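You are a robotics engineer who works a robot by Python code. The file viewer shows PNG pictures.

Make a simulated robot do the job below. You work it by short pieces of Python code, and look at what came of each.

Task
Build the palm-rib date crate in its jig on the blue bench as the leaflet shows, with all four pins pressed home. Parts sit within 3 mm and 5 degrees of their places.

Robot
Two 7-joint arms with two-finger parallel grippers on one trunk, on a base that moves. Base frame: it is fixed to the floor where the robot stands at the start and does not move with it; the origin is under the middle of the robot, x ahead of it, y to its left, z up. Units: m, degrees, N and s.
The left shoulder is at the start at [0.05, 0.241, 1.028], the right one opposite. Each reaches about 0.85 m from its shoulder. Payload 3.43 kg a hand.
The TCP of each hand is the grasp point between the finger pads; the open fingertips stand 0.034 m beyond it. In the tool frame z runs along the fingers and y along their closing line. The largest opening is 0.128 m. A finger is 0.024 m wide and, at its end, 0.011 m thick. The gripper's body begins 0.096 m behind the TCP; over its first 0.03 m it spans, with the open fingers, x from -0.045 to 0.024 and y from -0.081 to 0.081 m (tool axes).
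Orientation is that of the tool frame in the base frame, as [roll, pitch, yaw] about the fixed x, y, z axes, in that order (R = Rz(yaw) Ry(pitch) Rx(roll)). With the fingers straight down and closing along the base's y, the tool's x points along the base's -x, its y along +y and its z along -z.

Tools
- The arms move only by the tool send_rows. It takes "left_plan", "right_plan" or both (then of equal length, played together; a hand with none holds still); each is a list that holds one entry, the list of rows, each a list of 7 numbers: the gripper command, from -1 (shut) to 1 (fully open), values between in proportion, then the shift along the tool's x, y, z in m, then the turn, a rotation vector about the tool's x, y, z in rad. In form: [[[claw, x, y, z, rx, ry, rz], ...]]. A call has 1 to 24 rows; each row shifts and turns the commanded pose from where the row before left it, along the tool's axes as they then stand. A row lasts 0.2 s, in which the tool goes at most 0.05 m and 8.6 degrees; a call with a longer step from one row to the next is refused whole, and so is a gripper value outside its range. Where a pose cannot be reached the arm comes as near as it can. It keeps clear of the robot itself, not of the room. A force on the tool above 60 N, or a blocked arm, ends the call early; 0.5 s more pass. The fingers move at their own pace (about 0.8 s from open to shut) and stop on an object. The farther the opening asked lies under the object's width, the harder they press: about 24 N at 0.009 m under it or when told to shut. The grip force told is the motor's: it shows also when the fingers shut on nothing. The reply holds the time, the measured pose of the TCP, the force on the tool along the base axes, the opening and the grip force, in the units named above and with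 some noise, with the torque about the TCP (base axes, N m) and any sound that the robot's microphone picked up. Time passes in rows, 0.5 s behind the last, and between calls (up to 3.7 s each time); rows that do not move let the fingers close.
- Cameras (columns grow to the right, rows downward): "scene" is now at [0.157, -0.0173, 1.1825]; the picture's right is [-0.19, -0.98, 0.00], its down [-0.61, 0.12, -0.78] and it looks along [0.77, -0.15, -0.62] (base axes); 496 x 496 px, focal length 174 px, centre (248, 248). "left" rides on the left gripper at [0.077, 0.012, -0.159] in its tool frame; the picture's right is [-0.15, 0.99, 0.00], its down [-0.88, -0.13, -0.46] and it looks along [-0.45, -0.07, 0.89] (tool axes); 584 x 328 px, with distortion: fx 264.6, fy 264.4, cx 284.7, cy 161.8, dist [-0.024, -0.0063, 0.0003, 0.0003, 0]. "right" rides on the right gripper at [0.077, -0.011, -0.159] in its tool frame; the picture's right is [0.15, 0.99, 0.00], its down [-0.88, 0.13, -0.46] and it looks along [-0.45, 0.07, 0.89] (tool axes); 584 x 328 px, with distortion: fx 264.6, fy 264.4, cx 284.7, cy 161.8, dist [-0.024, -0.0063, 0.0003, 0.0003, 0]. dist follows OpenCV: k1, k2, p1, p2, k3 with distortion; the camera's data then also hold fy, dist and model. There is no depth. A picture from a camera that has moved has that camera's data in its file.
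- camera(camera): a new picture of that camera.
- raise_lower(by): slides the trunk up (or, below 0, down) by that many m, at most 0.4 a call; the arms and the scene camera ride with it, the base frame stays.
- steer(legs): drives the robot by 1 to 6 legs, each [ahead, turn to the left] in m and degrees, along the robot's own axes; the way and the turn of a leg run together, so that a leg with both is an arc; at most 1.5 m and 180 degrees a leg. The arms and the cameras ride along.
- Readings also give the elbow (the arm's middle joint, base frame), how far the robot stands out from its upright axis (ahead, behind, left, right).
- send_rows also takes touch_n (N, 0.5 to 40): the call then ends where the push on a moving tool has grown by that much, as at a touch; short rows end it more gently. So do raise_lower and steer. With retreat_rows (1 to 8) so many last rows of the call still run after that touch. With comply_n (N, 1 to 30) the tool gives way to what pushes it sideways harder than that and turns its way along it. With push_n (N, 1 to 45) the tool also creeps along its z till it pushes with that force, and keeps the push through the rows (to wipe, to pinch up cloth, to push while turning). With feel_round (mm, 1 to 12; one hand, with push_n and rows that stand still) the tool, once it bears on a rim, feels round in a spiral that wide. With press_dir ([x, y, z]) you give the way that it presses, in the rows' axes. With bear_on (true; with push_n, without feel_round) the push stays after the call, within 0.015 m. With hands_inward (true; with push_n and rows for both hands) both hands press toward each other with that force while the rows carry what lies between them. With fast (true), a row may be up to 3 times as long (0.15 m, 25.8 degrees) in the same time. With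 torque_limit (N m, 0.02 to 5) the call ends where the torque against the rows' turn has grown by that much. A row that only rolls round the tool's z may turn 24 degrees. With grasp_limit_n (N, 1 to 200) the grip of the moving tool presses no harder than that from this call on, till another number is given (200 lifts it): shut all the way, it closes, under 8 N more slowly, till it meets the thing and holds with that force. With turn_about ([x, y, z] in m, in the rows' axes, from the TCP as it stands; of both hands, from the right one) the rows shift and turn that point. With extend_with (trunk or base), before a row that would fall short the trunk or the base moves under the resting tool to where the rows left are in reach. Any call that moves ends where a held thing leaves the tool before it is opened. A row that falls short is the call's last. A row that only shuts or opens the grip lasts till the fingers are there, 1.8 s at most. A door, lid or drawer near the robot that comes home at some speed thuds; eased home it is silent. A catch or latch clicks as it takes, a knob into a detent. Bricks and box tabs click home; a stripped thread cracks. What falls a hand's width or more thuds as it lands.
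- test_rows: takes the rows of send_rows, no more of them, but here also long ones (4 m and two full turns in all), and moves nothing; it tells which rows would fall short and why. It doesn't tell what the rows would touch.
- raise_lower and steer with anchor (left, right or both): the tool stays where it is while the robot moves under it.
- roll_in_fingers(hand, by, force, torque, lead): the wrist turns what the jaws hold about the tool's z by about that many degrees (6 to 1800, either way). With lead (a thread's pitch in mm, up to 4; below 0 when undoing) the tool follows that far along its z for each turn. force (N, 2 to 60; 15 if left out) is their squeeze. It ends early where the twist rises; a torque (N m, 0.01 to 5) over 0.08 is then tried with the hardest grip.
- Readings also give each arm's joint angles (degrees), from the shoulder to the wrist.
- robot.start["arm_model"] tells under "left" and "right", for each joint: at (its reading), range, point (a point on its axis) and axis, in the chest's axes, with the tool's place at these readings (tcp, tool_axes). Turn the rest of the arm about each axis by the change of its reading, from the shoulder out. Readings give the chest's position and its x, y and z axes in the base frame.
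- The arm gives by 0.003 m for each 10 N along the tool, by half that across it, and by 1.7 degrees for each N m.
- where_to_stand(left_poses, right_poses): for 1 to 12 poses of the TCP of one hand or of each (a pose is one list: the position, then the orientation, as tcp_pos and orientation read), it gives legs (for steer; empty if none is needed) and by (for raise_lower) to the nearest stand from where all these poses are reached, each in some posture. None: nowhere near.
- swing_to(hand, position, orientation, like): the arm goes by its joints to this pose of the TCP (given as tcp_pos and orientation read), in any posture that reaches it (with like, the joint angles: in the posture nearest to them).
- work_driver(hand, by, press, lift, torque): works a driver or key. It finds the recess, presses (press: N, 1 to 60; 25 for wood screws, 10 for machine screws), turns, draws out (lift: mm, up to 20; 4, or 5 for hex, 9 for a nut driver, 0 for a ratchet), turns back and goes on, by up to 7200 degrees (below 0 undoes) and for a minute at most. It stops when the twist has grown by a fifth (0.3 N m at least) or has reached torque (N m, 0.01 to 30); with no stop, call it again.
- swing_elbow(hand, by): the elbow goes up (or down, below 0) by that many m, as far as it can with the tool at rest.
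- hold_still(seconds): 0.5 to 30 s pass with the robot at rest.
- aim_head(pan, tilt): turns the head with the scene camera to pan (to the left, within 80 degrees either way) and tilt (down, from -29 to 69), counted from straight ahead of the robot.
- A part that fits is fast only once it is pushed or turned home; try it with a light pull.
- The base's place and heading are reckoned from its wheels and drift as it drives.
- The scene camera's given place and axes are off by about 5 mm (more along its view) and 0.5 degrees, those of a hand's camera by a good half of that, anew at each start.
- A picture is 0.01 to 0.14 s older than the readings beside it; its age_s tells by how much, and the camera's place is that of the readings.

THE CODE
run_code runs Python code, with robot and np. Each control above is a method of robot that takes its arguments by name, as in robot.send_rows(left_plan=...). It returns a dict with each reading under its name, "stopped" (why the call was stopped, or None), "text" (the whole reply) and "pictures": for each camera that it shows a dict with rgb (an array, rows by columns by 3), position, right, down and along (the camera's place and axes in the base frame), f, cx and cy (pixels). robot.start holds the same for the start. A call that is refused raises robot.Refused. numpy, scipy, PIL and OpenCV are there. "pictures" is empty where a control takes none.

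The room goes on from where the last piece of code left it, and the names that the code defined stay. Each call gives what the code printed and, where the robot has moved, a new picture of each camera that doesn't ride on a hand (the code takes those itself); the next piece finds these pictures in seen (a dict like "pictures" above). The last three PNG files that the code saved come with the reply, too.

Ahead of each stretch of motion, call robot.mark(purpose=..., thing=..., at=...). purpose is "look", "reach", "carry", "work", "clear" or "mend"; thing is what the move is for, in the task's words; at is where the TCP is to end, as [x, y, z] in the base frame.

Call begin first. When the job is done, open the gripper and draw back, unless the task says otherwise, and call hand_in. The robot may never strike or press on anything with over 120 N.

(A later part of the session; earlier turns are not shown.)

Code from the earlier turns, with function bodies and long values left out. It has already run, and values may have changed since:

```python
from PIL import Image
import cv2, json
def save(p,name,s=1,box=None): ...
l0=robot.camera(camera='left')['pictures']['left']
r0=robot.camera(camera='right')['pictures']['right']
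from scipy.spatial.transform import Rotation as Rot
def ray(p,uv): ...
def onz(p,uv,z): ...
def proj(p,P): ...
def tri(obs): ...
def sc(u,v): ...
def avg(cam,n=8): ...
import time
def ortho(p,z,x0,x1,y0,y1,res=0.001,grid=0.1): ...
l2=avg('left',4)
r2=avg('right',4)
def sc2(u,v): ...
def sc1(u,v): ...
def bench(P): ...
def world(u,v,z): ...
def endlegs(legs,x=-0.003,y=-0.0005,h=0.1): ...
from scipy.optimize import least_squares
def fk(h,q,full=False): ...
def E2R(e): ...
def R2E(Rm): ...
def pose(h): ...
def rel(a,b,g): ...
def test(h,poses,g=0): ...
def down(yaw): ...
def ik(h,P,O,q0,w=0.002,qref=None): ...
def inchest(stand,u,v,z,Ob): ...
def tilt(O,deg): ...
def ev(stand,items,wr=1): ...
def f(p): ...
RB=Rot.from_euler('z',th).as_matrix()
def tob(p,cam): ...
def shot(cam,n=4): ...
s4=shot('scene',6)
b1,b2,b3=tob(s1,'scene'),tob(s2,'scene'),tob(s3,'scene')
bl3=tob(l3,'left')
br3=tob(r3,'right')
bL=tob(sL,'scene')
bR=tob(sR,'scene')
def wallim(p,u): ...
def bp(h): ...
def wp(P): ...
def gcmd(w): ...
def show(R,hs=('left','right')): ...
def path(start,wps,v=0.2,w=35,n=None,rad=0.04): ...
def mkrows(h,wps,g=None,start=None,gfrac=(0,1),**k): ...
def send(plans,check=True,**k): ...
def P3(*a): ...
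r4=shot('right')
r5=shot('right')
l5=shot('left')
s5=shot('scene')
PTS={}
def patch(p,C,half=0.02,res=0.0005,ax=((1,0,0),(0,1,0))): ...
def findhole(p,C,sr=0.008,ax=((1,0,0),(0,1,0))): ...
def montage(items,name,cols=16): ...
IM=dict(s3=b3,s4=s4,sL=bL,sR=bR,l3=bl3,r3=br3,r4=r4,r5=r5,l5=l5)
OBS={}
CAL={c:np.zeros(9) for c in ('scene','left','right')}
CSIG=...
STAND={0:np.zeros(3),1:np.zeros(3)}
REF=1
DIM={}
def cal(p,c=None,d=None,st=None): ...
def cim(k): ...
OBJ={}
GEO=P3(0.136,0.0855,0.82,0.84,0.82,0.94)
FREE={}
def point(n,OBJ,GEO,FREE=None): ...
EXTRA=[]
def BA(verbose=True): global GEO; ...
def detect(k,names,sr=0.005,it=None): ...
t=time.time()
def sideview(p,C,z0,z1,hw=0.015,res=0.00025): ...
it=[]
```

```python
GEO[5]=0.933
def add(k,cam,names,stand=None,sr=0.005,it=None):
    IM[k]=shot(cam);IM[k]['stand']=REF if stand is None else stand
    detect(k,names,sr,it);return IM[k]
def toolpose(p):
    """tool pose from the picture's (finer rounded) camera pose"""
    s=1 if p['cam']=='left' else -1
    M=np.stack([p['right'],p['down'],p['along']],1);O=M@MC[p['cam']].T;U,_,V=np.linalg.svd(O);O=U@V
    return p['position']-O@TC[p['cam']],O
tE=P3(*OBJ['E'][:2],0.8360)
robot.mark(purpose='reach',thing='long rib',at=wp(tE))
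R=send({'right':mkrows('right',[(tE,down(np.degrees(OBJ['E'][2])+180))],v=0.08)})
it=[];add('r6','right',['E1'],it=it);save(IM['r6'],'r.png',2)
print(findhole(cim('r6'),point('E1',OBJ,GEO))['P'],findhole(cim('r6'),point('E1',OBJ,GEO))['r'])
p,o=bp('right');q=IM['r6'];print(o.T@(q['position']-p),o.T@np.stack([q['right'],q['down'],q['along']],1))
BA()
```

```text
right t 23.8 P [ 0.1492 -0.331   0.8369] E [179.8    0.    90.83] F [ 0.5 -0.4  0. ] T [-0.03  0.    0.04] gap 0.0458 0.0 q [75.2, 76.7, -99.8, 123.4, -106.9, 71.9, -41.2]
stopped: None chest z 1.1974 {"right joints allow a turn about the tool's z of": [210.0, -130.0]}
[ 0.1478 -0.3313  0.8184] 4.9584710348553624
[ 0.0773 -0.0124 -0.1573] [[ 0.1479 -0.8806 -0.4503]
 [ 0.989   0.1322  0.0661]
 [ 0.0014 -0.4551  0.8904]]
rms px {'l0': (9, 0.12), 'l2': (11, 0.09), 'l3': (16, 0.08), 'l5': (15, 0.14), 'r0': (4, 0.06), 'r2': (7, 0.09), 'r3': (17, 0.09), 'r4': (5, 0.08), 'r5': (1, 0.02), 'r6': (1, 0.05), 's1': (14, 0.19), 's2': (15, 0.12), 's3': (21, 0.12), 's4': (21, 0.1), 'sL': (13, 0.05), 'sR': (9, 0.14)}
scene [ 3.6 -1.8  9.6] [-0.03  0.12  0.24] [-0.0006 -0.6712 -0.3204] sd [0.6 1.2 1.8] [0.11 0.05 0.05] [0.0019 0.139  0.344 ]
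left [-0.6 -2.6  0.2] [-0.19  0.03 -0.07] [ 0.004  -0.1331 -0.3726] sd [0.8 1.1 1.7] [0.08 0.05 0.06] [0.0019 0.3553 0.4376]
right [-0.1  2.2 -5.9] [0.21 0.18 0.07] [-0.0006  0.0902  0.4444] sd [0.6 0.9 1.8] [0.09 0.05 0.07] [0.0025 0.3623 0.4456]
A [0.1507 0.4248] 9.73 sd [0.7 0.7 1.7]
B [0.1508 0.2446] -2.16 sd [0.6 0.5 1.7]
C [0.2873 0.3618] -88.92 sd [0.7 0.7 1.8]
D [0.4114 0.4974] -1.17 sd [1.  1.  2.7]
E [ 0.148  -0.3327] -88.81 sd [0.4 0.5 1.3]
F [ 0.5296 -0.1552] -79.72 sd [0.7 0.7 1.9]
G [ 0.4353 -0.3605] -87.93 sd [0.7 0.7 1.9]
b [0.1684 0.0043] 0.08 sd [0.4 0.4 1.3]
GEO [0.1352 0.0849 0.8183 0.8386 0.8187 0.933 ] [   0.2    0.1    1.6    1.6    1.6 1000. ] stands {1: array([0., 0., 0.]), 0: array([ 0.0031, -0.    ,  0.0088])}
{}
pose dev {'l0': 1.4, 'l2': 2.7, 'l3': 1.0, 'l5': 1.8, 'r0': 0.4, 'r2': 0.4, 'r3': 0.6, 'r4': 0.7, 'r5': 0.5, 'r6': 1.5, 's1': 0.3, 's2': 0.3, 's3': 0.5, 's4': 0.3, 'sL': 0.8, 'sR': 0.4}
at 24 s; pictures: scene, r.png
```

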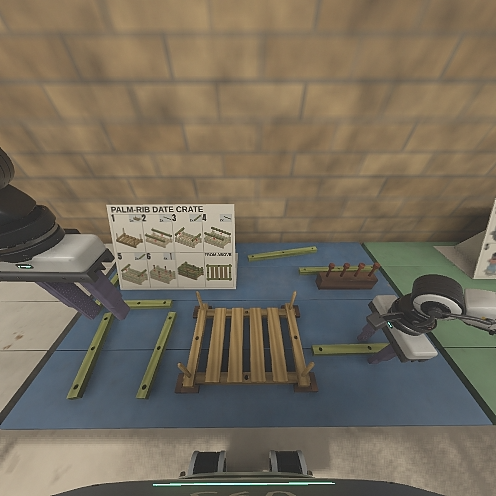

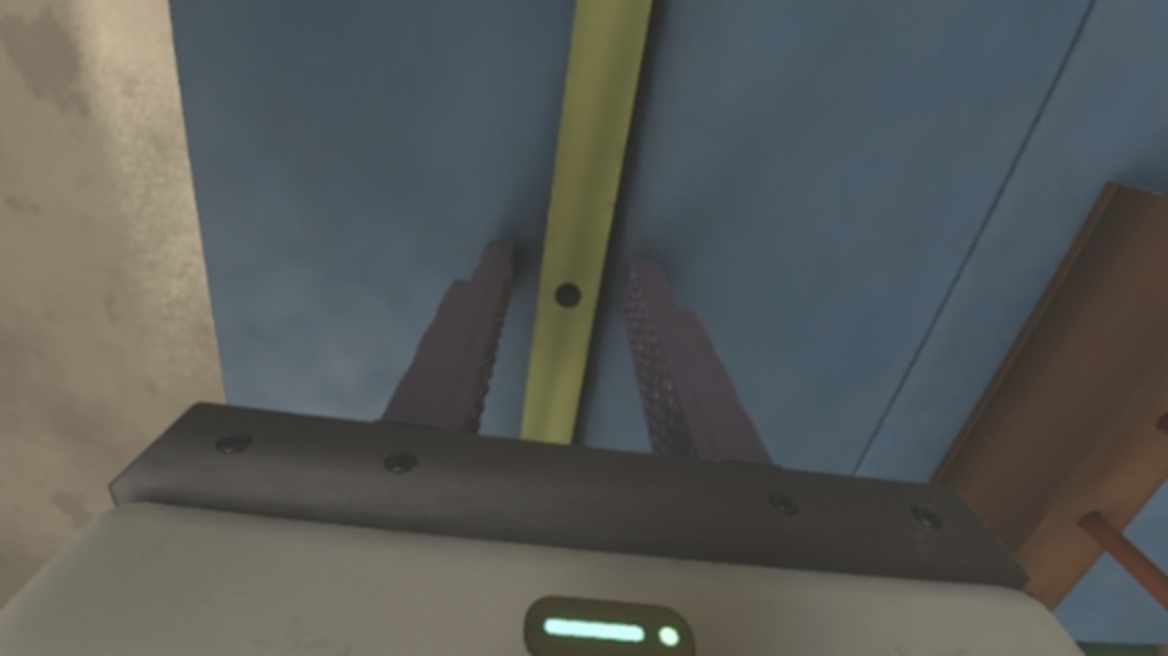

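```python
TP={}
for k,P,E in [('l0',[0.4403,0.0142,1.1122],[-180,0,-179.9]),('l2',[0.4402,0.0141,1.2818],[-180,0,-179.9]),('l3',[0.7569,-0.2574,1.2827],[180,-0.1,170.6]),('r0',[0.3665,-0.3522,1.0717],[179.9,0,179.9]),('r2',[0.3665,-0.3517,1.242],[179.9,0,179.9]),('r3',[0.6232,-0.6055,1.2434],[-180,0,170.4])]:
    TP[k]=(bench(P),RB.T@E2R(E))
TP['r4']=(P3(0.1448,-0.3302,1.0598),E2R([-179.7,0,91.83]));TP['r5']=(P3(0.1448,-0.33,0.8909),E2R([179.9,0.1,91.53]));TP['r6']=bp('right');TP['l5']=(P3(0.1467,0.2642,1.0594),E2R([180,0.3,178.63]))
for k in sorted(TP):
    p,o=TP[k];q=IM[k];print(k,o.T@(q['position']-p),Rot.from_matrix(o.T@np.stack([q['right'],q['down'],q['along']],1)).as_euler('xyz',degrees=True))
q=shot('left',1);print(q['position'],IM['l5']['position'],bp('left')[0],R2E(bp('left')[1]))
print(shot('scene',1)['position'],s4['position'],s5['position'])
robot.mark(purpose='reach',thing='long rib',at=wp(tE))
R=send({'right':[[-1,0,0,0,0,0,0]]},check=False);print(R['text'])
q=shot('right');print(q['position'],IM['r6']['position']);save(q,'r.png',2)
print(shot('left',1)['position'],bp('left')[0])
```

```text
l0 [ 0.078   0.0105 -0.1592] [-27.1064  -0.0542  98.5464]
l2 [ 0.0787  0.0119 -0.1576] [-27.1071   0.0737  98.3566]
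l3 [ 0.0799  0.0112 -0.1586] [-27.294   -0.0489  98.55  ]
l5 [ 0.0802  0.0116 -0.1568] [-27.1094  -0.2073  98.3591]
r0 [ 0.077  -0.0107 -0.1593] [-27.1357  -0.1442  81.5375]
r2 [ 0.0762 -0.0118 -0.1583] [-27.127   -0.0522  81.574 ]
r3 [ 0.0774 -0.0128 -0.1597] [-27.1499  -0.052   81.5435]
r4 [ 0.0763 -0.0106 -0.1583] [-27.2359   0.0343  81.6901]
r5 [ 0.0766 -0.0128 -0.1579] [-27.121    0.058   81.7626]
r6 [ 0.0773 -0.0124 -0.1573] [-27.0735  -0.077   81.4981]
[0.0663 0.2782 1.2162] [0.0659 0.2777 1.2158] [0.1454 0.2646 1.0598] [180.     0.3  178.63]
[-0.0296  0.004   1.3467] [-0.0296  0.004   1.3467] [-0.0295  0.004   1.3467]
right t 24.7 P [ 0.1492 -0.331   0.8369] E [179.8    0.    90.83] F [-0.3  0.5 -1.2] T [-0.07 -0.03  0.  ] gap 0.0215 24.1 q [75.2, 76.7, -99.8, 123.4, -106.9, 71.9, -41.2]
stopped: None chest z 1.1974 {'left_mean force': [0.21, 0.04, 0.27], 'right_mean force': [0.05, 0.04, 0.08], "right joints allow a turn about the tool's z of": [210.0, -130.0]}
t: 24.7
left_tcp_pos: [0.6883, 0.0039, 1.0597]
left_orientation: [179.9, 0.3, 169.3]
left_force: [0.1, -0.5, -0.5]
left_mean force: [0.21, 0.04, 0.27]
left_wrist_torque: [0.04, -0.03, -0.01]
left_finger_gap: 0.0462
left_gripper_force: 0.0
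left_joint angles: [119.1, 66.5, -101.0, 129.5, 108.7, -94.9, 61.4]
left_elbow: [0.5775, 0.2842, 1.2642]
right_tcp_pos: [0.5945, -0.5843, 0.8369]
right_orientation: [179.8, 0.0, 81.4]
right_force: [-0.2, 0.5, -1.2]
right_mean force: [0.05, 0.04, 0.08]
right_wrist_torque: [-0.07, -0.02, 0.0]
right_finger_gap: 0.0215
right_gripper_force: 24.1
right_joint angles: [75.2, 76.7, -99.8, 123.4, -106.9, 71.9, -41.2]
right_elbow: [0.3616, -0.7509, 1.1711]
right joints allow a turn about the tool's z of: [210.0, -130.0]
trunk travel left (down, up): [-0.368, 0.033]
robot x, y, heading: [0.3195, -0.1971, -9.6]
stands out: [0.4, 0.28, 0.58, 0.602]
chest position: [0.3194, -0.1989, 1.1974]
chest axes: [[0.9863, -0.1652, 0.0], [0.1652, 0.9863, 0.0], [0.0, 0.0, 1.0]]
head pan, tilt: [0.1, 42.1]
[ 0.1352 -0.2539  0.9941] [ 0.1352 -0.2539  0.9942]
[0.0663 0.2782 1.2162] [0.1454 0.2646 1.0597]
at 25 s; pictures: scene, r.png
```

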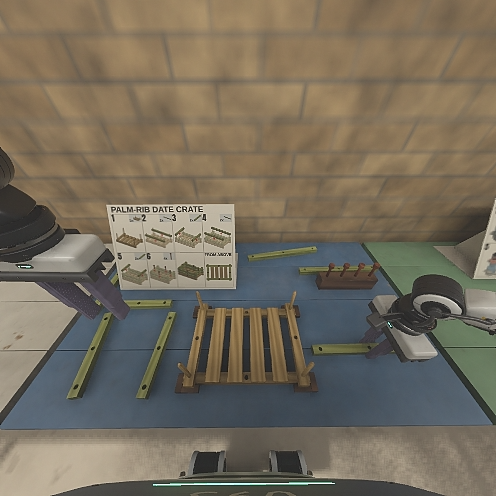

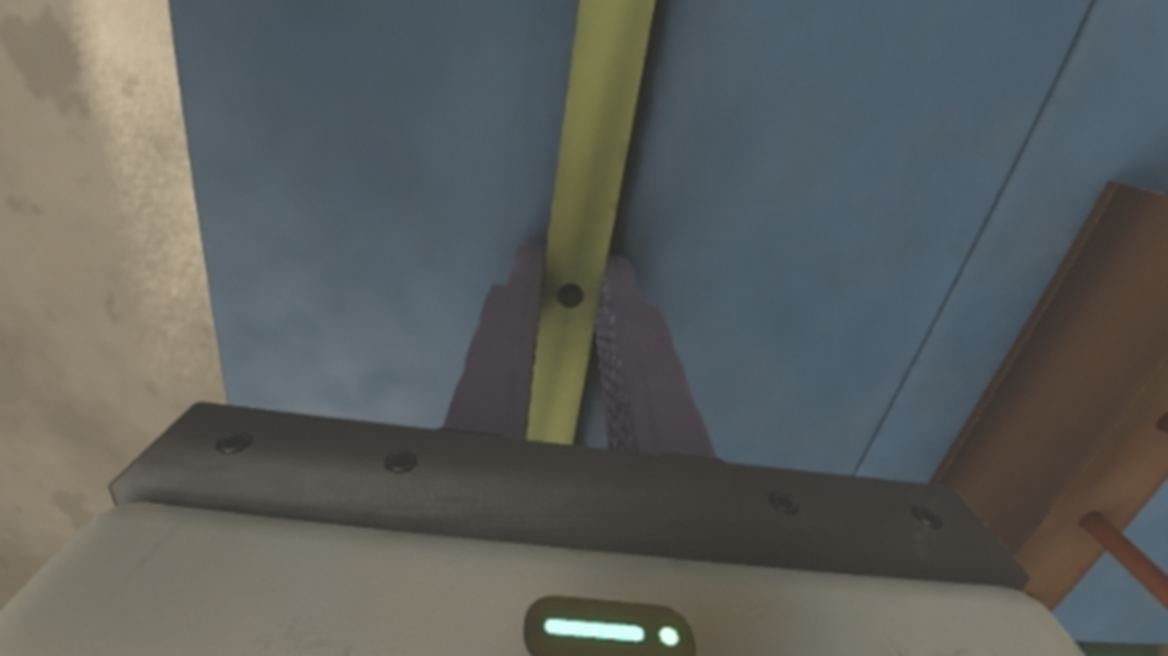

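```python
add('l6','left',[n for n in PTS if n[0]!='E']);TP['l6']=bp('left')
ns=[n for (k,n) in OBS if k=='l6' and ('l5',n) in OBS]
def fromtcp(k):
    q=dict(IM[k]);p,o=TP[k];s=1 if q['cam']=='left' else -1
    M=o@E2R([-27.13,-0.05,90+8.45*s]);q.update(position=p+o@P3(0.077,0.0115*s,-0.159),right=M[:,0],down=M[:,1],along=M[:,2]);return q
X=np.array([point(n,OBJ,GEO) for n in ns])
print('seen',np.mean([OBS['l6',n]-OBS['l5',n] for n in ns],0),np.std([OBS['l6',n]-OBS['l5',n] for n in ns],0))
print('cam',(proj(IM['l6'],X)-proj(IM['l5'],X)).mean(0),'tcp',(proj(fromtcp('l6'),X)-proj(fromtcp('l5'),X)).mean(0))
import copy
sv=copy.deepcopy((CAL,OBJ,GEO,STAND,DIM));IM0=dict(IM)
for k in TP: IM[k]=fromtcp(k)
BA()
IM.update(IM0);BA()
```

```text
seen [-0.7665  0.1437] [0.1255 0.0827]
cam [-0.7626  0.2013] tcp [-0.5741  0.8577]
rms px {'l0': (9, 0.11), 'l2': (11, 0.09), 'l3': (16, 0.08), 'l5': (15, 0.13), 'l6': (14, 0.11), 'r0': (4, 0.12), 'r2': (7, 0.09), 'r3': (17, 0.09), 'r4': (5, 0.08), 'r5': (1, 0.04), 'r6': (1, 0.02), 's1': (14, 0.19), 's2': (15, 0.13), 's3': (21, 0.12), 's4': (21, 0.11), 'sL': (13, 0.06), 'sR': (9, 0.14)}
scene [ 3.9 -2.7  8.5] [0.01 0.13 0.25] [-0.0003 -0.6419 -0.4402] sd [0.6 1.2 1.8] [0.11 0.05 0.05] [0.0019 0.1385 0.3437]
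left [-2.1 -4.9 -0.5] [-0.2  -0.01 -0.04] [ 0.0032 -0.4972 -0.5234] sd [0.8 1.  1.6] [0.07 0.05 0.06] [0.0017 0.3406 0.4164]
right [-1.2  1.6 -7.7] [0.19 0.16 0.1 ] [ 0.0007 -0.5299  0.0397] sd [0.6 0.9 1.8] [0.09 0.05 0.07] [0.0025 0.362  0.4439]
A [0.1505 0.4237] 9.75 sd [0.7 0.7 1.6]
B [0.1505 0.244 ] -2.16 sd [0.6 0.5 1.6]
C [0.2868 0.3609] -88.95 sd [0.7 0.7 1.7]
D [0.4105 0.4963] -1.13 sd [0.9 0.9 2.2]
E [ 0.1476 -0.3317] -88.82 sd [0.4 0.5 1.3]
F [ 0.528  -0.1544] -79.72 sd [0.7 0.7 1.9]
G [ 0.4339 -0.3591] -87.92 sd [0.7 0.7 1.8]
b [0.168  0.0044] 0.08 sd [0.4 0.4 1.2]
GEO [0.1348 0.0847 0.821  0.8411 0.8215 0.933 ] [   0.2    0.1    1.6    1.6    1.6 1000. ] stands {1: array([0., 0., 0.]), 0: array([0.0045, 0.0004, 0.0089])}
{}
pose dev {'l0': 1.2, 'l2': 0.6, 'l3': 0.5, 'l5': 1.5, 'l6': 0.7, 'r0': 1.2, 'r2': 1.0, 'r3': 0.8, 'r4': 1.8, 'r5': 0.9, 'r6': 0.7, 's1': 0.6, 's2': 0.6, 's3': 0.3, 's4': 0.6, 'sL': 0.9, 'sR': 0.6}
rms px {'l0': (9, 0.13), 'l2': (11, 0.1), 'l3': (16, 0.08), 'l5': (15, 0.13), 'l6': (14, 0.11), 'r0': (4, 0.05), 'r2': (7, 0.1), 'r3': (17, 0.08), 'r4': (5, 0.08), 'r5': (1, 0.02), 'r6': (1, 0.05), 's1': (14, 0.19), 's2': (15, 0.12), 's3': (21, 0.12), 's4': (21, 0.1), 'sL': (13, 0.05), 'sR': (9, 0.14)}
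scene [ 3.6 -1.8  9.6] [-0.03  0.12  0.24] [-0.0006 -0.664  -0.3268] sd [0.6 1.2 1.8] [0.11 0.05 0.05] [0.0019 0.1379 0.3432]
left [-0.8 -2.8 -0.1] [-0.21  0.05 -0.04] [ 0.0044 -0.2126 -0.3895] sd [0.8 1.  1.6] [0.07 0.05 0.06] [0.0017 0.3403 0.4161]
right [-0.   2.2 -5.9] [0.21 0.18 0.07] [-0.0005  0.103   0.4096] sd [0.6 0.9 1.8] [0.09 0.05 0.07] [0.0024 0.3605 0.4433]
A [0.1507 0.4249] 9.75 sd [0.7 0.7 1.6]
B [0.1508 0.2447] -2.15 sd [0.6 0.5 1.6]
C [0.2873 0.3619] -88.91 sd [0.7 0.7 1.7]
D [0.4113 0.4975] -1.15 sd [0.9 0.9 2.2]
E [ 0.148  -0.3327] -88.8 sd [0.4 0.5 1.3]
F [ 0.5297 -0.1551] -79.72 sd [0.7 0.7 1.9]
G [ 0.4353 -0.3605] -87.92 sd [0.7 0.7 1.8]
b [0.1684 0.0043] 0.09 sd [0.4 0.4 1.2]
GEO [0.1353 0.0849 0.8182 0.8385 0.8188 0.933 ] [   0.2    0.1    1.6    1.6    1.6 1000. ] stands {1: array([0., 0., 0.]), 0: array([ 0.0031, -0.0001,  0.009 ])}
{}
pose dev {'l0': 1.5, 'l2': 2.9, 'l3': 1.4, 'l5': 1.3, 'l6': 1.4, 'r0': 0.4, 'r2': 0.3, 'r3': 0.6, 'r4': 0.8, 'r5': 0.5, 'r6': 1.5, 's1': 0.3, 's2': 0.3, 's3': 0.5, 's4': 0.3, 'sL': 0.7, 'sR': 0.4}
at 25 s; pictures: none, as the robot has not moved
```

```python
p0,o0=bp('right')
tN=point('bN',OBJ,GEO);tgt=P3(tN[0],tN[1]+0.0005,0.979)
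robot.mark(purpose='carry',thing='long rib',at=wp([tgt[0],tgt[1],0.877]))
rows=mkrows('right',[(p0+[0,0,0.15],o0),(P3(tgt[0]+0.005,tgt[1]-0.03,0.995),down(90.1)),(tgt,down(90.1))],v=0.18,rad=0.07)
R=send({'right':rows})
it=[];vis=[n for n in PTS if n[0]!='E']
add('r7','right',vis,it=it);add('l7','left',vis,it=it);add('s7','scene',vis,it=it)
save(IM['r7'],'r.png',2);save(IM['l7'],'l.png',2);montage(it,'m.png')
```

```text
right t 28.4 P [0.0844 0.0018 0.9779] E [179.8   -0.2   90.43] F [ 0.4  0.3 -0.7] T [ 0.    0.   -0.02] gap 0.0215 23.9 q [95.2, 12.8, -90.8, 123.6, -85.9, 87.4, 20.3]
stopped: None chest z 1.1974 {"right joints allow a turn about the tool's z of": [150.0, -190.0]}
at 28 s; pictures: scene, r.png, l.png, m.png
```

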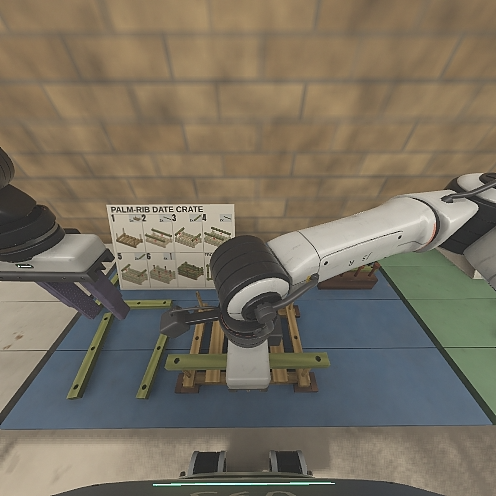

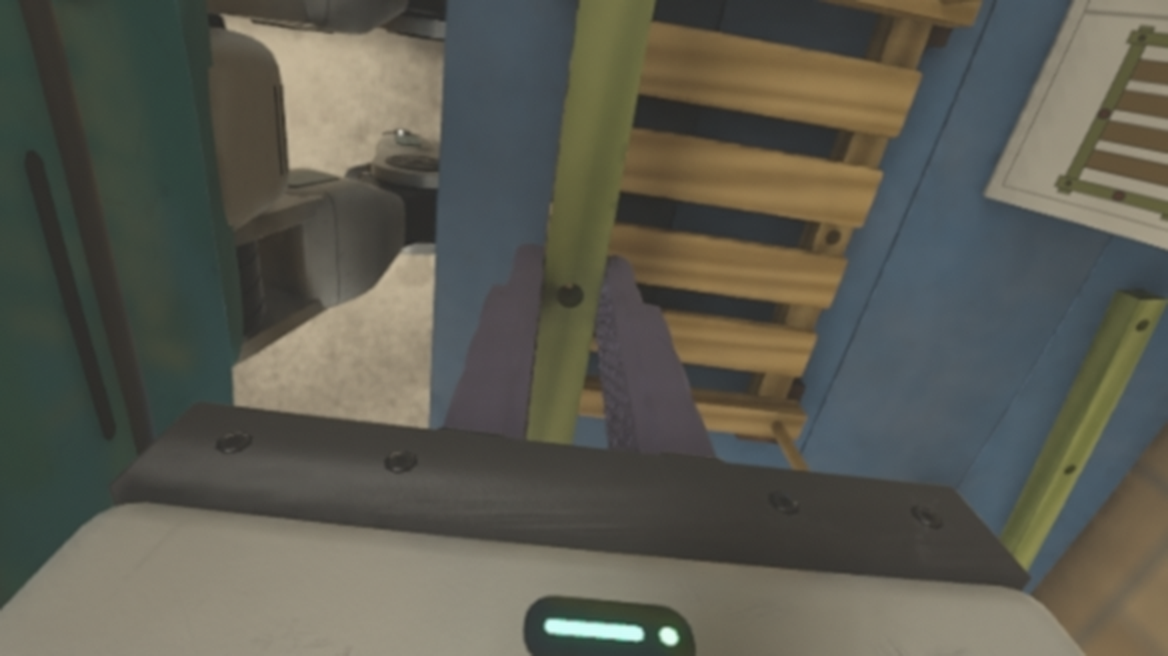

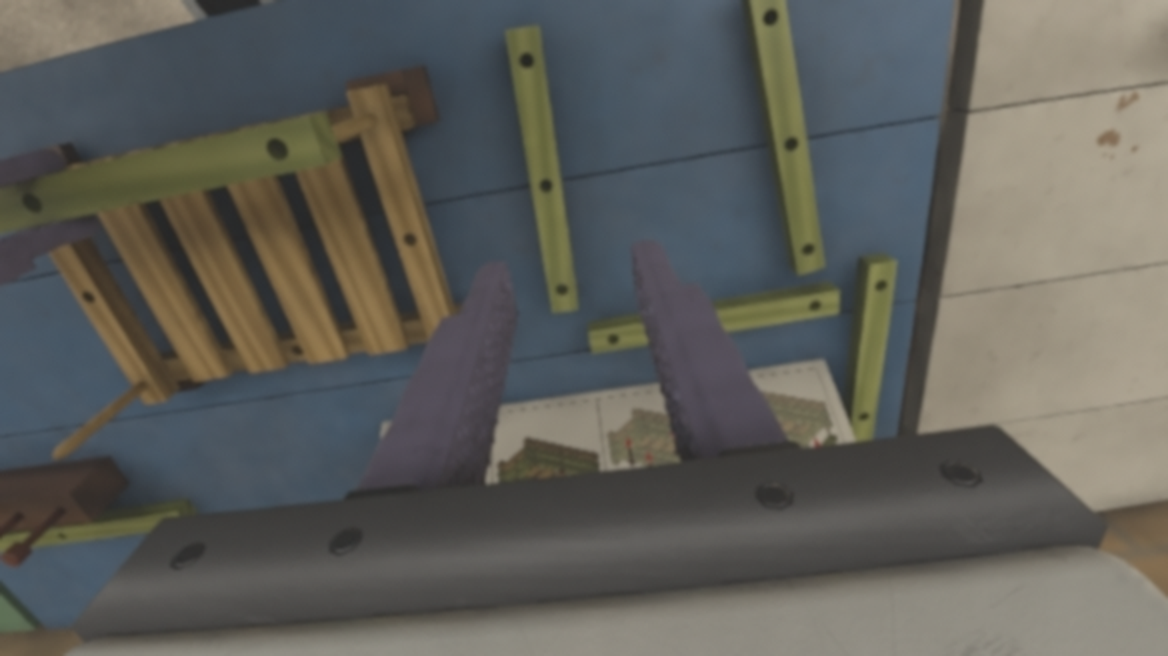

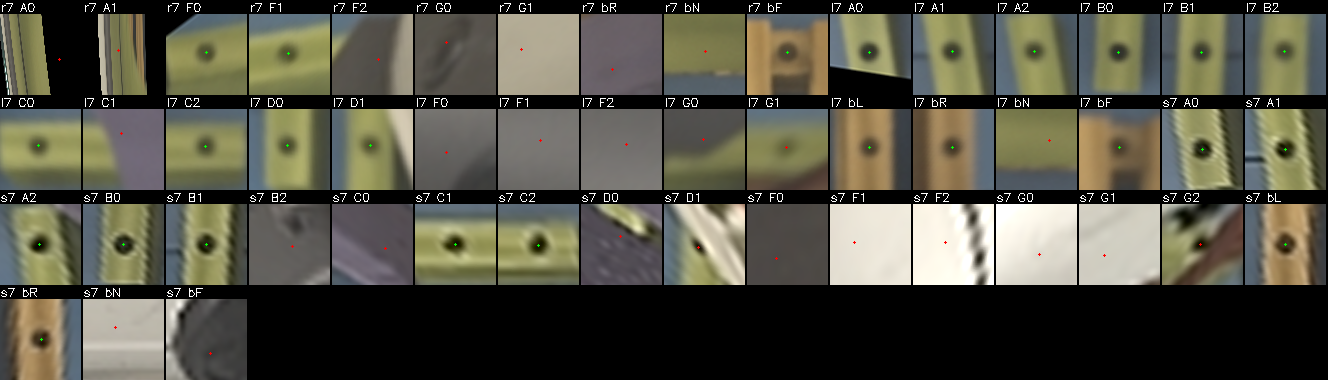

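```python
import inspect
DS=np.r_[[0.0007]*3,[np.radians(0.08)]*3]
_BA=BA
def BA(verbose=True):
    global GEO
    ims=sorted({k for k,n in OBS});cams=list(CAL);objs=list(OBJ);sts=[s for s in STAND if s!=REF];fr=list(FREE)
    byim={k:[(n,uv) for (kk,n),uv in OBS.items() if kk==k] for k in ims};names=sorted({n for k,n in OBS});ds=DS
    def un(x):
        i=0;c={};o={};s={REF:np.zeros(3)};d={};F={}
        for k in cams:c[k]=x[i:i+9]*CSIG[k];i+=9
        for k in objs:o[k]=x[i:i+3]*1e-3;i+=3
        g=x[i:i+len(GEO)]*1e-3;i+=len(GEO)
        for k in sts:s[k]=x[i:i+3]*1e-3;i+=3
        for k in fr:F[k]=x[i:i+3]*1e-3;i+=3
        for k in ims:d[k]=x[i:i+6]*ds;i+=6
        return c,o,g,s,F,d
    x0=np.concatenate([CAL[k]/CSIG[k] for k in cams]+[OBJ[k]*1e3 for k in objs]+[GEO*1e3]+[STAND[k]*1e3 for k in sts]+[FREE[k]*1e3 for k in fr]+[DIM.get(k,np.zeros(6))/ds for k in ims])
    def f(x,rep=False):
        c,o,g,s,F,d=un(x);P={n:point(n,o,g,F) for n in names};r=[];rp={}
        for k in ims:
            p=cal(IM[k],c[IM[k]['cam']],d[k],s[IM[k]['stand']])
            e=proj(p,[P[n] for n,_ in byim[k]])-np.array([uv for _,uv in byim[k]]);rp[k]=e
            e=e.ravel()/0.15;r.append(np.sign(e)*np.sqrt(8*(np.sqrt(1+e*e/4)-1)))
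        if rep:return rp
        return np.concatenate(r+[x[:27],x[len(x)-6*len(ims):],(x-x0)*1e-3]+[fn(c,o,g,s,F,d) for fn in EXTRA])
    S=least_squares(f,x0,method='lm');c,o,g,s,F,d=un(S.x)
    sd=un(np.sqrt(np.diag(np.linalg.inv(S.jac.T@S.jac))))
    CAL.update(c);OBJ.update(o);GEO=g;STAND.update(s);FREE.update(F);DIM.update(d)
    if verbose:
        print('rms px',{k:(len(e),round(float(np.sqrt((e**2).mean())),2)) for k,e in f(S.x,True).items()})
        for k in cams:print(k,(c[k][:3]*1e3).round(1),np.degrees(c[k][3:6]).round(2),c[k][6:].round(4))
        print({k:(o[k][:2],round(float(np.degrees(o[k][2])),2)) for k in objs})
        print('GEO',g,(sd[2]*1e3).round(1),'stands',s);print({k:v for k,v in F.items()})
        print('pose dev',{k:round(float(np.abs(d[k]/ds).max()),1) for k in ims})
EXTRA[:]=[lambda c,o,g,s,F,d:np.array([(g[0]-0.135)/1e-4,(g[1]-0.085)/1e-4])]
def refine(k):
    ob=[(point(n,OBJ,GEO,FREE),uv) for (kk,n),uv in OBS.items() if kk==k]
    if not ob: return
    def f(x):
        e=(proj(cal(IM[k],None,x*DS,STAND[IM[k]['stand']]),[a for a,b in ob])-np.array([b for a,b in ob])).ravel()/0.15
        return np.r_[np.sign(e)*np.sqrt(8*(np.sqrt(1+e*e/4)-1)),x]
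    s=least_squares(f,np.zeros(6));DIM[k]=s.x*DS;print(' refine',k,len(ob),'dev',s.x.round(1),'res',round(float(np.sqrt(np.mean(s.fun[:-6]**2))),1))
def held(keys,C,yaw,half,it=None,zs=0.002,sr=0.007):
    def pts(x): return [x[:3]+i*half*np.array([np.cos(x[3]),np.sin(x[3]),x[4]]) for i in (-1,0,1)]
    x0=np.r_[C,np.radians(yaw),0];ob=[]
    for k in keys:
        p=cim(k)
        for i,X in enumerate(pts(x0)):
            r=findhole(p,X,sr)
            if r:
                if it is not None: it.append((k+' h%d'%i,r['vis']))
                if r['ok']: ob.append((p,i,r['uv'],k))
    def f(x):
        P=pts(x);return np.r_[np.concatenate([(proj(p,P[i])[0]-uv)/0.25 for p,i,uv,k in ob]),(x-x0)/[0.01,0.01,zs,0.02,0.01]]
    s=least_squares(f,x0,x_scale=0.001);sd=np.sqrt(np.diag(np.linalg.inv(s.jac.T@s.jac)))
    print('held',s.x[:3],'yaw %.2f pitch %.2f'%tuple(np.degrees(s.x[3:])),'sd',(sd[:3]*1e3).round(1),np.degrees(sd[3:]).round(2),[(k,i) for p,i,uv,k in ob],'res px',(s.fun[:-5]*0.25).round(1))
    return s.x
BA();it=[]
p,o=bp('right');hx=held(['s7','l7','r7'],p-[0,0.0005,0.0185],90.4,0.135,it)
print('target',point('bN',OBJ,GEO),np.degrees(OBJ['b'][2])+90);montage(it,'m.png')
```

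```text
rms px {'l0': (9, 0.12), 'l2': (11, 0.09), 'l3': (16, 0.08), 'l5': (15, 0.12), 'l6': (14, 0.11), 'l7': (13, 0.07), 'r0': (4, 0.06), 'r2': (7, 0.09), 'r3': (17, 0.08), 'r4': (5, 0.06), 'r5': (1, 0.01), 'r6': (1, 0.02), 'r7': (3, 0.05), 's1': (14, 0.19), 's2': (15, 0.12), 's3': (21, 0.12), 's4': (21, 0.1), 's7': (9, 0.05), 'sL': (13, 0.05), 'sR': (9, 0.14)}
scene [ 3.8 -1.5  9.9] [-0.04  0.14  0.27] [-0.0002 -0.6258 -0.2478]
left [-1.5 -2.7  0.4] [-0.21  0.02 -0.01] [ 0.0044 -0.5205 -0.3897]
right [-0.1  1.2 -5.9] [0.17 0.18 0.1 ] [0.0004 0.0751 0.0434]
{'A': (array([0.1512, 0.4244]), 9.76), 'B': (array([0.1512, 0.2444]), -2.15), 'C': (array([0.2877, 0.3614]), -88.98), 'D': (array([0.4117, 0.497 ]), -1.16), 'E': (array([ 0.148 , -0.3324]), -88.83), 'F': (array([ 0.5295, -0.1552]), -79.76), 'G': (array([ 0.435 , -0.3603]), -87.97), 'b': (array([0.1686, 0.0042]), 0.06)}
GEO [0.1351 0.0849 0.8184 0.8386 0.8189 0.933 ] [   0.1    0.1    1.9    1.9    1.9 1000. ] stands {1: array([0., 0., 0.]), 0: array([0.0033, 0.0001, 0.0089])}
{}
pose dev {'l0': 1.0, 'l2': 2.0, 'l3': 0.8, 'l5': 1.0, 'l6': 1.1, 'l7': 0.7, 'r0': 0.3, 'r2': 0.4, 'r3': 0.7, 'r4': 0.6, 'r5': 0.4, 'r6': 1.4, 'r7': 0.5, 's1': 0.3, 's2': 0.3, 's3': 0.4, 's4': 0.3, 's7': 0.3, 'sL': 0.6, 'sR': 0.3}
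held [0.0831 0.0002 0.96  ] yaw 90.59 pitch 0.09 sd [0.1 0.2 0.4] [0.08 0.18] [('s7', 0), ('s7', 2), ('l7', 1), ('l7', 2), ('r7', 1)] res px [ 0.2 -0.3  0.2  0.2  0.1  0.9 -0.2  0.3 -0.9 -0.6]
target [0.0837 0.0041 0.8189] 90.05985943990024
at 28 s; pictures: m.png
```

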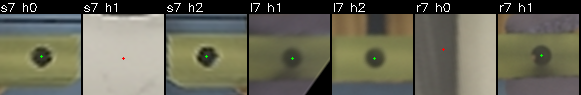

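```python
def delta(h,d,dyaw=0,n=2,drot=None,g=None):
    p,o=bp(h);rv=np.array([0,0,np.radians(dyaw)])+(0 if drot is None else np.radians(drot))
    return mkrows(h,[(p+np.array(d),Rot.from_rotvec(rv).as_matrix()@o)],n=n,g=g)
CNT=[10]
def look(cams,names,it=None):
    CNT[0]+=1;ks=[]
    for c in cams:
        k=c[0]+str(CNT[0]);add(k,c,names,sr=0.004,it=it);refine(k);ks.append(k)
    return ks
R=send({'right':delta('right',[0.0005,0.0039,-0.004],-0.53)})
it=[];ks=look(['scene','left','right'],vis)
p,o=bp('right');hx=held(ks,p-[0,0.0015,0.018],90.1,0.135,it)
```

```text
right t 29.1 P [0.0842 0.0051 0.973 ] E [179.7   -0.2   89.73] F [ 0.3  0.1 -0.6] T [0.01 0.01 0.01] gap 0.0215 23.8 q [94.9, 12.0, -91.2, 123.0, -86.4, 87.2, 21.0]
stopped: None chest z 1.1974 {"right joints allow a turn about the tool's z of": [150.0, -190.0]}
 refine s11 10 dev [-0.4  0.  -0.2  0.1  0.3  0.1] res 0.4
 refine l11 13 dev [-0.3 -0.7  0.1  0.6 -0.6 -0.5] res 0.6
 refine r11 3 dev [ 0.2  0.3 -0.9 -0.6  1.  -0. ] res 0.4
held [0.0833 0.0045 0.9564] yaw 90.15 pitch 0.20 sd [0.1 0.2 0.4] [0.08 0.18] [('s11', 0), ('s11', 2), ('l11', 1), ('l11', 2), ('r11', 1)] res px [ 0.1 -0.4  0.   0.1  0.3  0.8 -0.   0.3 -1.  -0.2]
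at 29 s; pictures: scene
```

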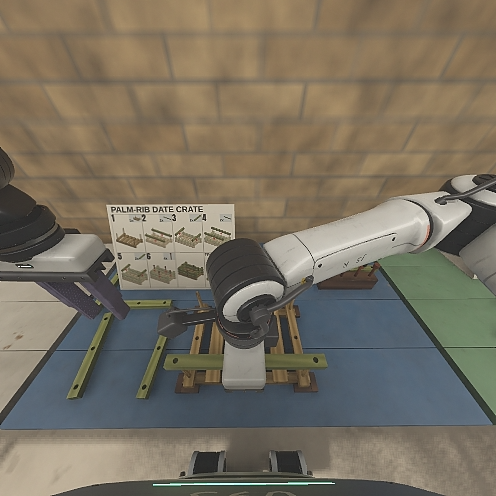

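```python
R=send({'right':delta('right',[0.0003,-0.0003,-0.1005],-0.05,n=20)},touch_n=6)
ks=look(['scene','left','right'],vis)
p,o=bp('right');hx=held(ks,p-[0,0.0015,0.018],90.1,0.135)
save(IM[ks[1]],'l.png',2)
```

```text
right t 34.1 P [0.0834 0.0057 0.876 ] E [-179.9    -0.1    89.53] F [-0.6 -0.6  0.6] T [ 0.19 -0.02  0.03] gap 0.0215 24.1 q [85.1, 10.9, -103.2, 120.2, -101.3, 80.2, 21.2]
stopped: stopped in row 20 (right hand): the force on the tool changed by as much as was asked; the commanded pose now lies on the row's line, as far along as the tool got chest z 1.1974 {"right joints allow a turn about the tool's z of": [160.0, -190.0], 'stopped in row 20 (right hand)': "the force on the tool changed by as much as was asked; the commanded pose now lies on the row's line, as far along as the tool got"}
 refine s12 13 dev [-0.  -0.4  0.2 -0.  -0.2 -0.3] res 0.6
 refine l12 12 dev [-0.3 -0.7  0.   0.6 -0.5 -0.9] res 0.9
 refine r12 1 dev [ 0.3  1.1 -0.1 -0.5  0.2  0.4] res 0.2
held [0.084  0.0046 0.858 ] yaw 90.10 pitch 0.00 sd [0.2 0.9 2. ] [1.15 0.57] [('r12', 1)] res px [-0.  0.]
at 34 s; pictures: scene, l.png
```

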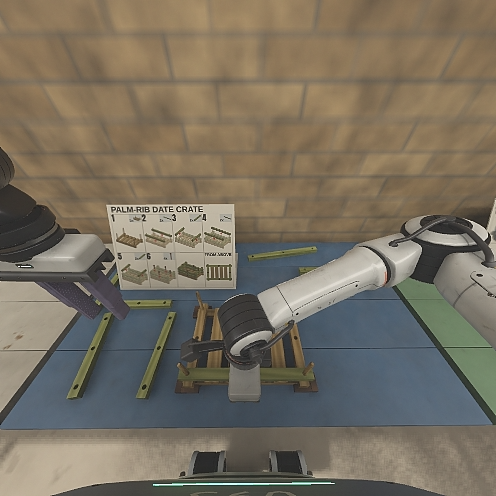

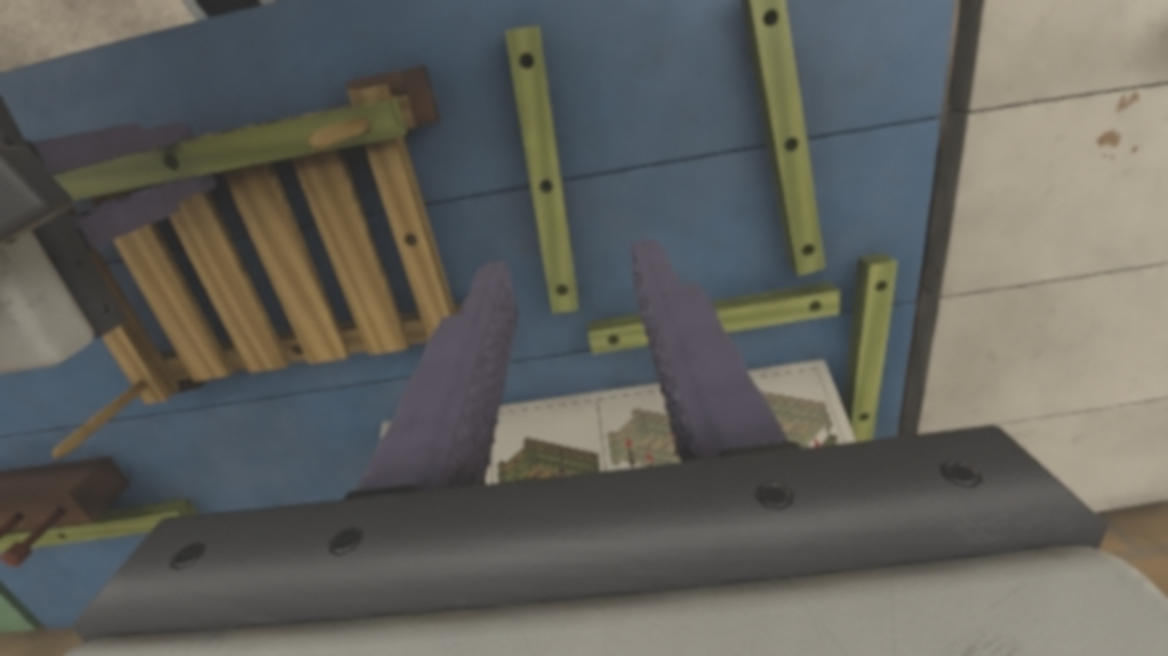

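```python
def u2(u,v): return (u/2-0.5,v/2-0.5)
def s4u(u,v): return (30+u/3-0.5,170+v/3-0.5)
c4,c5,c3,cs=cim('r4'),cim('r5'),cim('r3'),cim('s4')
print('pin1 foot',tri([(c4,u2(901,173)),(c5,u2(1125,251)),(cs,s4u(893,317))]))
print('pin2 foot',tri([(c4,u2(871,241)),(c5,u2(1060,355)),(cs,s4u(936,317))]))
print('pin3 foot',tri([(c4,u2(844,302)),(c5,u2(1002,442)),(cs,s4u(977,317))]))
print('pin1 top',tri([(c4,u2(956,193)),(cs,s4u(906,284))]))
print('pin3 top',tri([(c4,u2(883,335)),(c5,u2(1105,532)),(cs,s4u(997,284))]))
print('blk top front-left',tri([(c5,u2(1113,192)),(cs,s4u(873,329))]))
print('blk bottom front-left',tri([(c5,u2(1018,165)),(c4,u2(851,126)),(cs,s4u(866,357))]))
it=[(k,ortho(cim(k),0.848,0.32,0.47,-0.5,-0.2,0.0005,0.05)) for k in ('r3','r4','r5','s4','l3','sR')]
montage(it,'m.png',2)
# finger outline, seen from the front in the scene camera
p=cim('s4');TPl=TP['l3']
im,_,_=patch(p,TPl[0]+[-0.01,0,0.05],0.12,0.0004,ax=((0,0,1),(0,1,0)));im=np.clip(im,0,255).astype(np.uint8)
for a in range(0,601,25):
    for b in range(0,601,25): cv2.circle(im,(a,b),1,(255,255,0),-1)
save(im,'f.png',1.5)
```

```text
pin1 foot (array([ 0.3676, -0.281 ,  0.8565]), [0.0002, 0.0013, 0.0012])
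pin2 foot (array([ 0.3665, -0.3304,  0.8578]), [0.0004, 0.0012, 0.0011])
pin3 foot (array([ 0.3684, -0.3807,  0.8556]), [0.0004, 0.0005, 0.0006])
pin1 top (array([ 0.3721, -0.2814,  0.9099]), [0.0, 0.0])
pin3 top (array([ 0.3674, -0.3785,  0.9139]), [0.0002, 0.0002, 0.0004])
blk top front-left (array([ 0.3618, -0.2602,  0.8421]), [0.0006, 0.0006])
blk bottom front-left (array([ 0.3497, -0.2593,  0.8019]), [0.0008, 0.0005, 0.0011])
at 34 s; pictures: m.png, f.png
```

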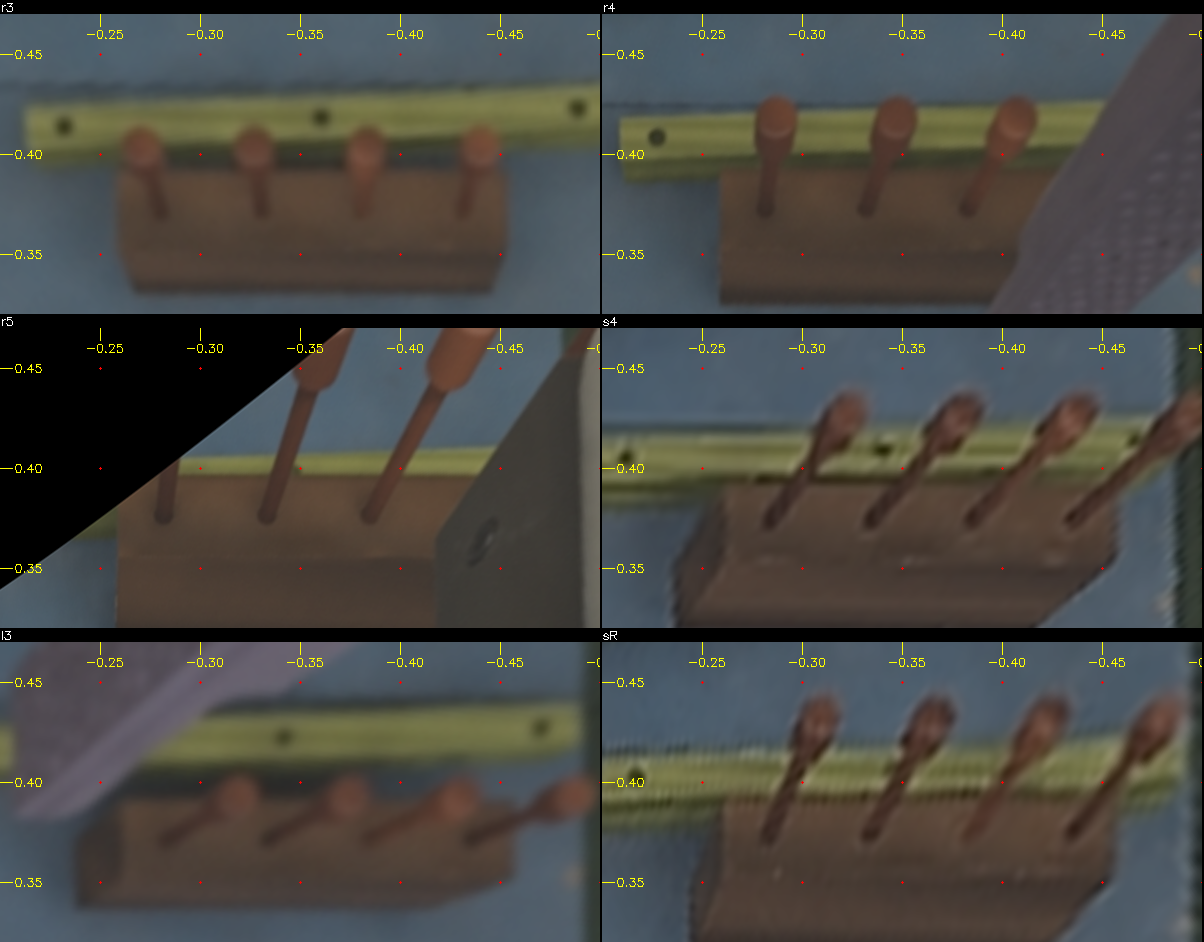

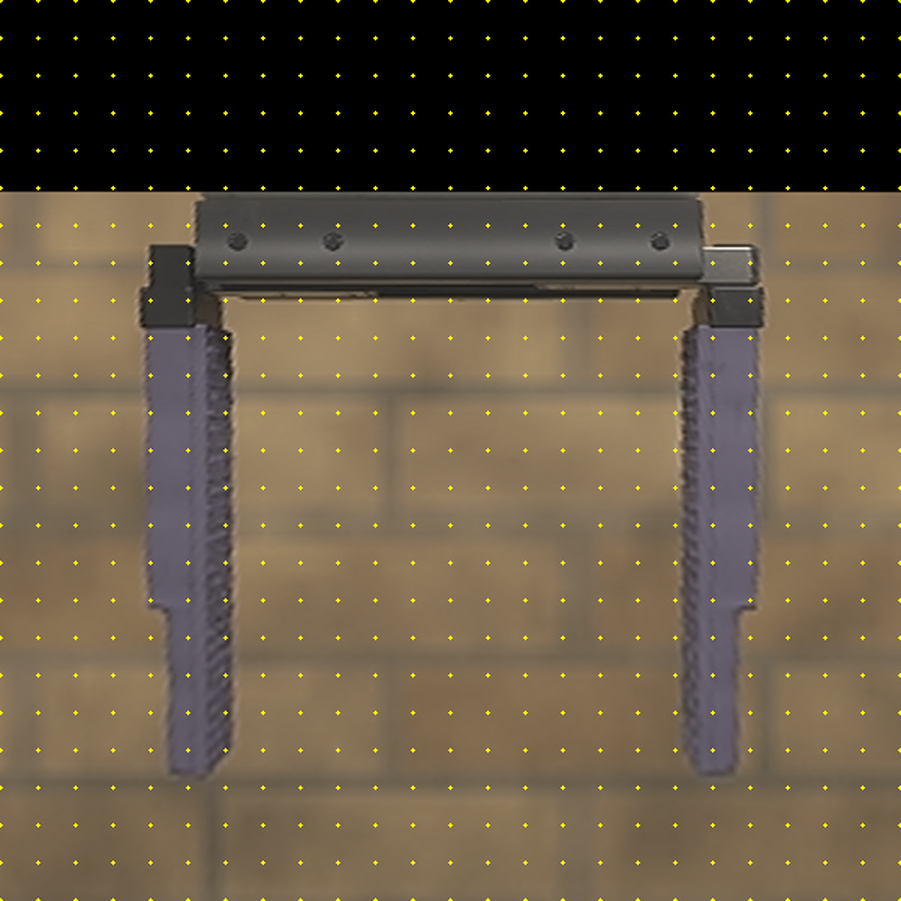

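```python
def grip(h,w): return [gcmd(w),0,0,0,0,0,0]
p0,o0=bp('right');tG=P3(*OBJ['G'][:2],0.8370);yG=np.degrees(OBJ['G'][2])+180
robot.mark(purpose='clear',thing='long rib',at=wp(p0+[0,0,0.11]))
R=send({'right':[grip('right',0.040)]},check=False)
robot.mark(purpose='reach',thing='second long rib',at=wp(tG))
rows=mkrows('right',[(p0+[0,0,0.115],o0),(P3(tG[0],tG[1],0.995),down(yG)),(P3(tG[0],tG[1],0.885),down(yG))],v=0.2,rad=0.06)
R=send({'right':rows})
it=[];ks=look(['right','scene'],vis,it);save(IM[ks[0]],'r.png',2);montage(it,'m.png')
```

```text
right t 35.0 P [0.0834 0.0057 0.876 ] E [-179.9    -0.1    89.53] F [-0.2  0.5  0.4] T [-0.05  0.    0.  ] gap 0.0399 0.2 q [85.1, 11.0, -103.2, 120.2, -101.3, 80.2, 21.2]
stopped: None chest z 1.1974 {'left_mean force': [-0.17, 0.04, -0.19], 'right_mean force': [0.06, 0.13, 0.13], "right joints allow a turn about the tool's z of": [160.0, -190.0]}
right t 39.3 P [ 0.4337 -0.3612  0.8846] E [-179.9     0.     92.23] F [-0.3 -0.2 -0.2] T [ 0.   -0.01  0.  ] gap 0.0399 0.1 q [82.5, 31.0, -90.7, 38.6, -90.5, 82.2, -84.6]
stopped: None chest z 1.1979 {"right joints allow a turn about the tool's z of": [250.0, -80.0]}
 refine r13 2 dev [-1.1  1.3  0.5 -0.7 -0.5 -0.4] res 0.2
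 refine s13 15 dev [-0.1 -0.4  0.4 -0.1 -0.1 -0.2] res 0.6
at 39 s; pictures: scene, r.png, m.png
```

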